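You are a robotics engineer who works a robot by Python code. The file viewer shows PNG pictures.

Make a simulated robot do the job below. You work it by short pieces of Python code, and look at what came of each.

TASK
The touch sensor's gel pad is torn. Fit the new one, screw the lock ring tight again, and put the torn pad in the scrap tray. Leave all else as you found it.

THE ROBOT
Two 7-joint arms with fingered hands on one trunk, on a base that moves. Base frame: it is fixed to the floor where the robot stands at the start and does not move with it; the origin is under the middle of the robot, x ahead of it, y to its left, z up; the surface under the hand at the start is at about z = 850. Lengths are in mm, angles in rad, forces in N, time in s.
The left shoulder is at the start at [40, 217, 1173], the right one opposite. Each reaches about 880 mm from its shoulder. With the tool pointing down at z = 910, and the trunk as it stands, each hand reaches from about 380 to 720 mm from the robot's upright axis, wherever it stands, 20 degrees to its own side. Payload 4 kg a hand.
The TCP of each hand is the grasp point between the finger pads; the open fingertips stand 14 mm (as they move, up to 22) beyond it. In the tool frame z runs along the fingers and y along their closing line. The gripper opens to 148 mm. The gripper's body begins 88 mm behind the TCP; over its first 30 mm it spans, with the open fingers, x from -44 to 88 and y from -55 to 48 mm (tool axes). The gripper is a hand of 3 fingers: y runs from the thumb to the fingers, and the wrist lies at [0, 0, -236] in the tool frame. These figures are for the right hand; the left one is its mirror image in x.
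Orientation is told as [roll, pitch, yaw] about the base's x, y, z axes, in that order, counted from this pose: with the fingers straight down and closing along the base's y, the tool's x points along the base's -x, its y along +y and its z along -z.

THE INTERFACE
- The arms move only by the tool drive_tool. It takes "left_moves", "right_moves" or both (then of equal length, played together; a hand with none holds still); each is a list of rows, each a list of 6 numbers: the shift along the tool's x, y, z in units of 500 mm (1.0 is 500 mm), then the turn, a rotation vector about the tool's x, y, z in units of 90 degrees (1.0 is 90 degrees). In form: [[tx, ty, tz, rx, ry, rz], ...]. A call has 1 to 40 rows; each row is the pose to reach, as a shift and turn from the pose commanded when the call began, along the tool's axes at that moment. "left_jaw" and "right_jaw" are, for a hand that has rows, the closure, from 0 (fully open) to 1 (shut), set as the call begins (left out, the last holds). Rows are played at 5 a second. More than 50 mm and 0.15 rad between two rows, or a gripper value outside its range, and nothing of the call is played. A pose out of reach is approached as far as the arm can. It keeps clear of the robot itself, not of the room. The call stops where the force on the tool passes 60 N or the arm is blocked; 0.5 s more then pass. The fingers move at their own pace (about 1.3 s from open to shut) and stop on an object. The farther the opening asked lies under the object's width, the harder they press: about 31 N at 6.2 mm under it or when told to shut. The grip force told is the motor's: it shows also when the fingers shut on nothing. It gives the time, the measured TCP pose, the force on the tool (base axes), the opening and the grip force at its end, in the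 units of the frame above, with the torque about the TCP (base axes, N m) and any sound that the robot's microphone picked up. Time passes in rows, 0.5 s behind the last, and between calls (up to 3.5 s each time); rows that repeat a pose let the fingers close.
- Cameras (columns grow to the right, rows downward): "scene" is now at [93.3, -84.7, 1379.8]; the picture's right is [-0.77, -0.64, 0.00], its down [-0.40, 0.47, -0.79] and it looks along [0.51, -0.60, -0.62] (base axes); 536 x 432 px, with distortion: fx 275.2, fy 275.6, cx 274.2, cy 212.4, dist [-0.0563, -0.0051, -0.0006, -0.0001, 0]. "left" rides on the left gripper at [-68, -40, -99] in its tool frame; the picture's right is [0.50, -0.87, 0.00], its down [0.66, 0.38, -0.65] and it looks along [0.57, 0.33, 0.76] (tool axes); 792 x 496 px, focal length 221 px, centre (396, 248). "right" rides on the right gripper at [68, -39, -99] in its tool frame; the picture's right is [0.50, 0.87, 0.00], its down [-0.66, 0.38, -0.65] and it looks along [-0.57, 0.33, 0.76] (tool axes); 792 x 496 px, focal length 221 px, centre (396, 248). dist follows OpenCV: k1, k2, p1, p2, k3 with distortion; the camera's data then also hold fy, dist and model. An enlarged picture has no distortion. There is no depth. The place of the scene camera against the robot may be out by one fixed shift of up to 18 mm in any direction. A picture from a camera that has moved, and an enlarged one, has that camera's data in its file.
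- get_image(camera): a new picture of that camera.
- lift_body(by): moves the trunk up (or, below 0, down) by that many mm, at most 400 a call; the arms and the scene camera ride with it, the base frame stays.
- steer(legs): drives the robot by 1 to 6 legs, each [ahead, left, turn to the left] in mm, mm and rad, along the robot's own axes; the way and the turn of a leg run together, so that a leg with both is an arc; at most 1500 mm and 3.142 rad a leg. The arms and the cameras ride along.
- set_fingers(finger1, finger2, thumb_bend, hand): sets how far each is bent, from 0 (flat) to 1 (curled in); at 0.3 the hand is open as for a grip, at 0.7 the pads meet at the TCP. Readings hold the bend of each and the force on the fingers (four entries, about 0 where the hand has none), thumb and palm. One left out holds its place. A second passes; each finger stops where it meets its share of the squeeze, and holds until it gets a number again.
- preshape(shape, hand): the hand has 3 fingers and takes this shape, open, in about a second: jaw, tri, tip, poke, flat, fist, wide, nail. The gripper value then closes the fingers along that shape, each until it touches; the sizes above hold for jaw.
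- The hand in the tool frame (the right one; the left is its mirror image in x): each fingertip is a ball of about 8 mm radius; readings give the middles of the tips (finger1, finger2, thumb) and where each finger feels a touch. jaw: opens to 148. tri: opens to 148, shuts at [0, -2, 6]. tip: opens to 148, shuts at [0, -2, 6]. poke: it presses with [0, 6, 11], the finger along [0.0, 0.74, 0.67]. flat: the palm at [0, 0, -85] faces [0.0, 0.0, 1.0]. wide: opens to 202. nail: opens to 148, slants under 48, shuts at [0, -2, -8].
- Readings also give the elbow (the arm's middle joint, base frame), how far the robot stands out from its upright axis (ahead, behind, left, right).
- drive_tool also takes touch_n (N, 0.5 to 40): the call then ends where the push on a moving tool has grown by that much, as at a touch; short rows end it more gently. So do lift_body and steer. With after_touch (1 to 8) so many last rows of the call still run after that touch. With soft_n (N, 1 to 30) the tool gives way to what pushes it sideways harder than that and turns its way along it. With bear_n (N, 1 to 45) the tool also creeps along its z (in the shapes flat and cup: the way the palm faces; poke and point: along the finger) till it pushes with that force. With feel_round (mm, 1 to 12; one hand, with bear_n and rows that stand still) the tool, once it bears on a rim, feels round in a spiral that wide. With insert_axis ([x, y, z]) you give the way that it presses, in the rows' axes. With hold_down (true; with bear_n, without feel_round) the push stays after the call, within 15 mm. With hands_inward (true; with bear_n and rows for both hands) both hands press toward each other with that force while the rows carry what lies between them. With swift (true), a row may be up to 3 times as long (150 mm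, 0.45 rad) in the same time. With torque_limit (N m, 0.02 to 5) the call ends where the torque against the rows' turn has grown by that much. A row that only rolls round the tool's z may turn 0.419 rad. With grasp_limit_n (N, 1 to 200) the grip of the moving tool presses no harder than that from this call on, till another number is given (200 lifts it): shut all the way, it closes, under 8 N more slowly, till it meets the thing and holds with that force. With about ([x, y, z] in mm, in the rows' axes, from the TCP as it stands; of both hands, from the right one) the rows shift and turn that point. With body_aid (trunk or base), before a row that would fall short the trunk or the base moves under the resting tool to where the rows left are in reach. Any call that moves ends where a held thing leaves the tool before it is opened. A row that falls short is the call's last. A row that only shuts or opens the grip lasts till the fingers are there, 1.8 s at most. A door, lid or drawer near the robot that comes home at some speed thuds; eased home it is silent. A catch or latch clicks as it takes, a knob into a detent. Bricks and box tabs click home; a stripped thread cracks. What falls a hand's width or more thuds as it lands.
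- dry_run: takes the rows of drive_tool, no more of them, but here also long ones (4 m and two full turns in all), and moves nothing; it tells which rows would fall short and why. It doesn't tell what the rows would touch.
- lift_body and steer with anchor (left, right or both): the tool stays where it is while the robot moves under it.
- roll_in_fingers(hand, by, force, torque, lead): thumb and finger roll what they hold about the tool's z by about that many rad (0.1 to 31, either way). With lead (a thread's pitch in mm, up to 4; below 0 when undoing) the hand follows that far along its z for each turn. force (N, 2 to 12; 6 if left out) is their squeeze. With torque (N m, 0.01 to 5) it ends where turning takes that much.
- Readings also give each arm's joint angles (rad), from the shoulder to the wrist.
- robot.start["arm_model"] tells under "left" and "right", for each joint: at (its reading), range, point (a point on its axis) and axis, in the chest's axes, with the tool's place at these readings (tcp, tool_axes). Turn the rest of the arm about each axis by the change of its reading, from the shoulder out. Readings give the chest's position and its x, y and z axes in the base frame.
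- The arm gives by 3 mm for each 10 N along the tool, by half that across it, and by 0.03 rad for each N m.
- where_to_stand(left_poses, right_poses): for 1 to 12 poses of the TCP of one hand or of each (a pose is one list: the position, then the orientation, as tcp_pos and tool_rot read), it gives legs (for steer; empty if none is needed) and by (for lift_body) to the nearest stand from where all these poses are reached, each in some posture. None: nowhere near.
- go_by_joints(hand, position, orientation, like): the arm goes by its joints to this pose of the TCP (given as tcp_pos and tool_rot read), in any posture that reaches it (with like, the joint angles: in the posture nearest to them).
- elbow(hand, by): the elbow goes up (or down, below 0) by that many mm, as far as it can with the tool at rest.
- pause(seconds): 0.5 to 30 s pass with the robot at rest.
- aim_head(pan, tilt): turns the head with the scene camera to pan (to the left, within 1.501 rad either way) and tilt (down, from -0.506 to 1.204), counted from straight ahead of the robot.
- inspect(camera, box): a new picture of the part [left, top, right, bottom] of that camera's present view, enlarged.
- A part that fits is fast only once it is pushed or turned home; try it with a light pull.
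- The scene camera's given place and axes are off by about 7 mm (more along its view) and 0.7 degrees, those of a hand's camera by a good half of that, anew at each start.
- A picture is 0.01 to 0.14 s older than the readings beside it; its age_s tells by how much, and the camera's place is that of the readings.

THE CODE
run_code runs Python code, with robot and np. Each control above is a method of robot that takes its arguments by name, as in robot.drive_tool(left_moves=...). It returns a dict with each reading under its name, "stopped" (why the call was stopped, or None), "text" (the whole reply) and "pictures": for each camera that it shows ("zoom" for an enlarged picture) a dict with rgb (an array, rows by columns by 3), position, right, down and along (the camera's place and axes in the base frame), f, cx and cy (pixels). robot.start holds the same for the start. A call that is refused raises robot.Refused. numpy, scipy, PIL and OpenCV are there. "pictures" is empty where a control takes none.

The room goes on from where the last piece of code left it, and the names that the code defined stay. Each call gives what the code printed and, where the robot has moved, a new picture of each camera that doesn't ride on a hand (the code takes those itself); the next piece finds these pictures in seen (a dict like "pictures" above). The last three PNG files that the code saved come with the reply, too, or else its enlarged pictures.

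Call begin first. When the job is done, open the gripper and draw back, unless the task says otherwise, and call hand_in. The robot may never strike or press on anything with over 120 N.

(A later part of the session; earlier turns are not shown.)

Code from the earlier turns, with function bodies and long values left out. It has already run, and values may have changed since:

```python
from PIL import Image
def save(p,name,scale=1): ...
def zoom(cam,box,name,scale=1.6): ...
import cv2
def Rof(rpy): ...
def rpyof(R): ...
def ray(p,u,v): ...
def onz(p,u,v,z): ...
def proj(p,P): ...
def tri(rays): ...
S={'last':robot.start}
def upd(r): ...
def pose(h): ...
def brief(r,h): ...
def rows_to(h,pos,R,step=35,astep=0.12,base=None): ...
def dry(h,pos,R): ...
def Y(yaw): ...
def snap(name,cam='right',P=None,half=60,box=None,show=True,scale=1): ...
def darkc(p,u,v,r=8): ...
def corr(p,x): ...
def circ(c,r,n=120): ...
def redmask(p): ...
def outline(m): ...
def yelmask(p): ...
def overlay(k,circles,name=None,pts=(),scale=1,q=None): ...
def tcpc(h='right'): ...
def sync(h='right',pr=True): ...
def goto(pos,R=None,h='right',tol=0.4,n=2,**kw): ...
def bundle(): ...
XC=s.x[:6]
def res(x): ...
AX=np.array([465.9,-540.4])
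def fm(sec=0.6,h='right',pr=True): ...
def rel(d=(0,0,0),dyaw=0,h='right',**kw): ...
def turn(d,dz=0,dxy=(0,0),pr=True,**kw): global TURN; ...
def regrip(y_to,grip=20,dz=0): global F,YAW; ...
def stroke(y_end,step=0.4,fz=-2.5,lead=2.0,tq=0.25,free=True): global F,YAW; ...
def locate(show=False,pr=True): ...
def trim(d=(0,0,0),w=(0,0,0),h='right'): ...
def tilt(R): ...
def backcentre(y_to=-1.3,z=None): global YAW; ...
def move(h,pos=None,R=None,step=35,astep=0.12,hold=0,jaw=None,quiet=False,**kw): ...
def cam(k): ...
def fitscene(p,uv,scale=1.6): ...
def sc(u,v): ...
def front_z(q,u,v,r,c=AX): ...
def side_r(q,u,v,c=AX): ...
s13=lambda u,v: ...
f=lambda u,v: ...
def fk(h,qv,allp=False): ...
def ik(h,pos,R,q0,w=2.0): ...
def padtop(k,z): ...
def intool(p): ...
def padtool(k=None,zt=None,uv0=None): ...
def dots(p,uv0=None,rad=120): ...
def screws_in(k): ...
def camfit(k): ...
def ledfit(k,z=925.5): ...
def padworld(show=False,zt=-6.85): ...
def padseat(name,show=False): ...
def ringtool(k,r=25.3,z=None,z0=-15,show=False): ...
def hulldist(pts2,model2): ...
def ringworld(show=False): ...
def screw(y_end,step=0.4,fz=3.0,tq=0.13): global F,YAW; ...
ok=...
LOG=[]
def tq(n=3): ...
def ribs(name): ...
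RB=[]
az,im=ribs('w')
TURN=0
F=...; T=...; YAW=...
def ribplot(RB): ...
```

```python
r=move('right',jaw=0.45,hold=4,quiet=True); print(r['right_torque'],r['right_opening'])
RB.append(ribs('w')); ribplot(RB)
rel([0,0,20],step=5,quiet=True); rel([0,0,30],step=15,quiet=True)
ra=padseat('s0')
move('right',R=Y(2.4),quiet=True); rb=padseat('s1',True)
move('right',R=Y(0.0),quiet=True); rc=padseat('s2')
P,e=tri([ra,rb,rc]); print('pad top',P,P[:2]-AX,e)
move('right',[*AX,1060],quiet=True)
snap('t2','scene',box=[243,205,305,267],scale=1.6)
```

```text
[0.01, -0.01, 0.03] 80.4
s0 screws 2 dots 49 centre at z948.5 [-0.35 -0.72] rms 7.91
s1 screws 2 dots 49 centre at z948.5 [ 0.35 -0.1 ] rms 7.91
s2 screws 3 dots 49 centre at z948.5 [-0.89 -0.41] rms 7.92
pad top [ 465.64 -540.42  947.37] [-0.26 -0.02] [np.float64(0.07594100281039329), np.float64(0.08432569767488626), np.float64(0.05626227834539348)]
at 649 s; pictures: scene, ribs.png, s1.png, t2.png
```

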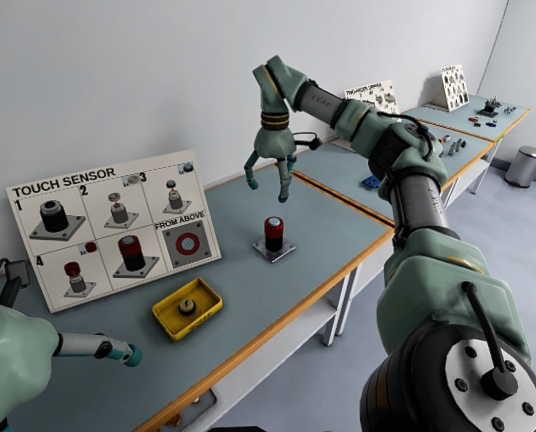

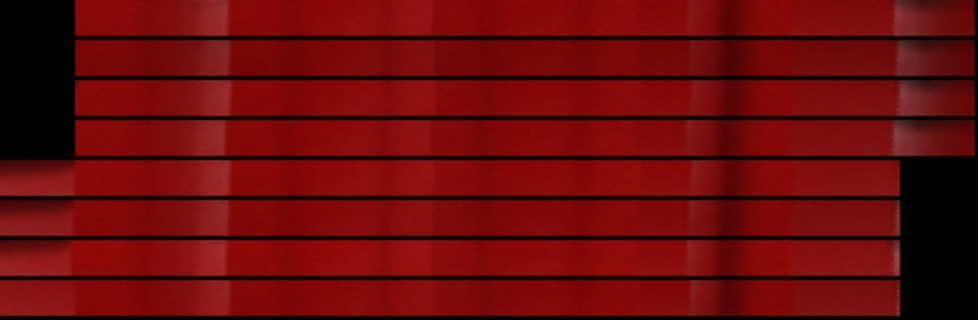

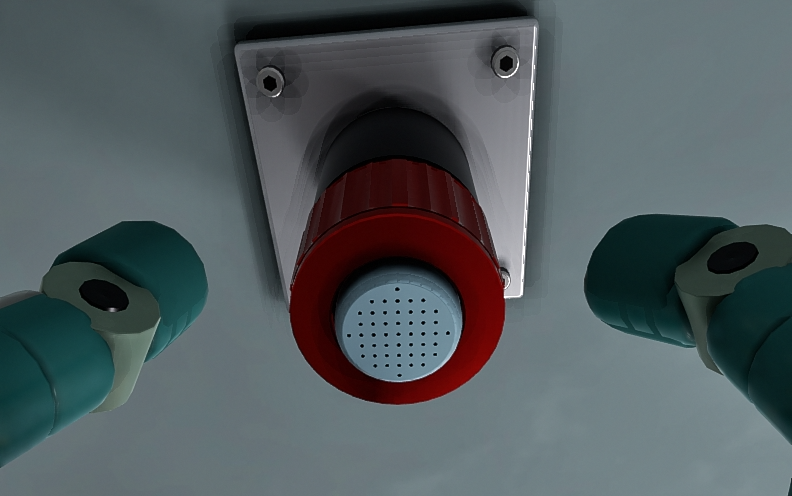

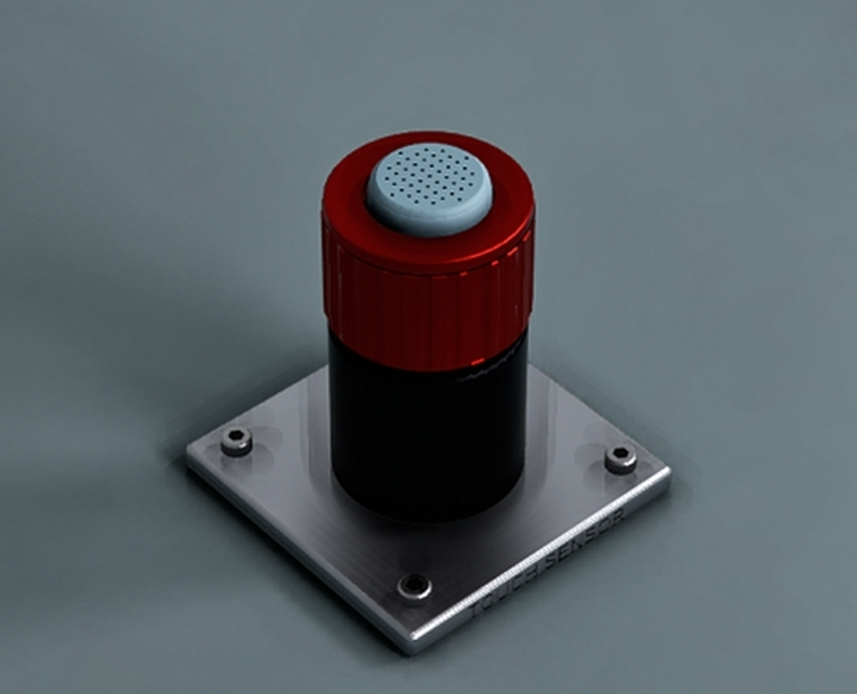

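```python
r=move('right',[370,-470,1080],Y(0),jaw=0.0,hold=3)
upd(robot.pause(seconds=2))
snap('f1','scene',box=[125,190,325,350],scale=1.6)
snap('f2',scale=1.2)
print({k:S['last'][k] for k in ('left_tcp_pos','left_force','robot x, y, heading','right_opening')})
```

```text
t 650.5 stopped: None | tcp_pos=[368.5, -470.9, 1078.3] tool_rot=[0.0, -0.001, -0.007] force=[0.5, -0.5, 0.0] torque=[-0.02, 0.0, -0.04] opening=147.1 finger_force=0.1 finger forces=[0.0, 0.0, 0.0, 0.0, 0.0, 0.0] joint angles=[1.698, 1.403, -1.299, 1.901, -2.416, 2.517, 1.108]
   extra {'left_mean force': [0.19, 0.04, -0.3], 'right_mean force': [-0.5, 0.43, 0.04], "right joints allow a turn about the tool's z of": [2.094, -4.189]}
{'left_tcp_pos': [312.9, -20.8, 1100.8], 'left_force': [0.3, 0.6, -0.2], 'robot x, y, heading': [-0.9, 0.1, 0.004], 'right_opening': 147.1}
at 652 s; pictures: scene, f1.png, f2.png
```

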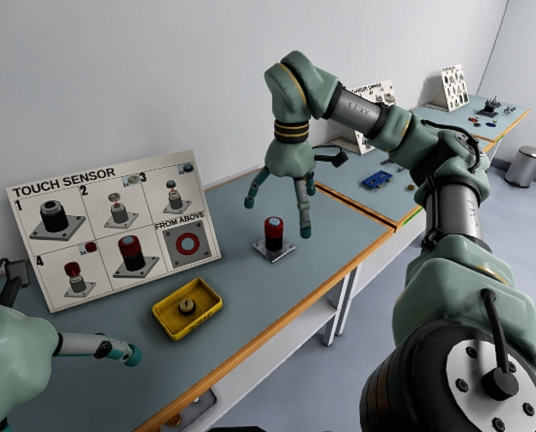

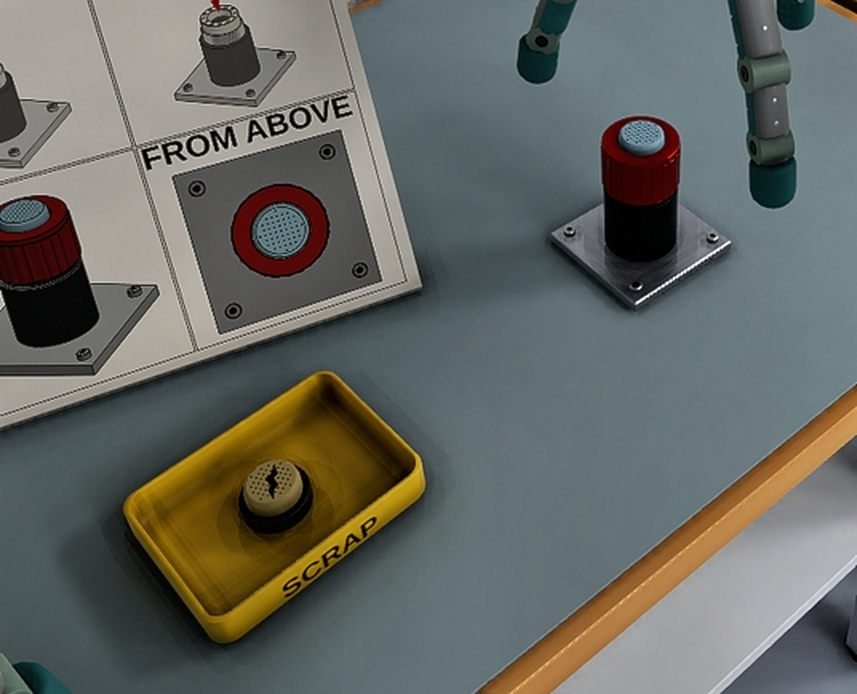

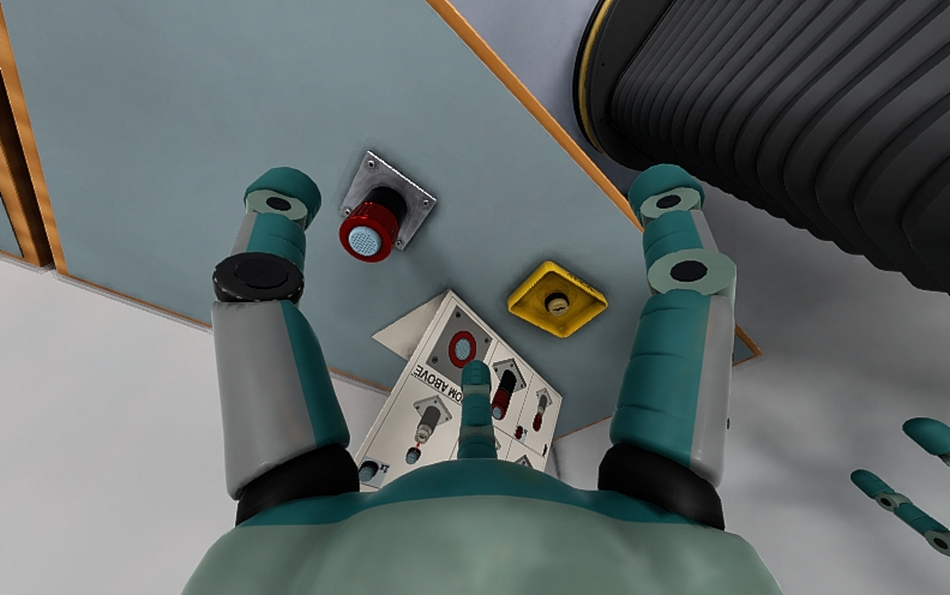

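Request:
hand_in()

```text
Handed in.
```

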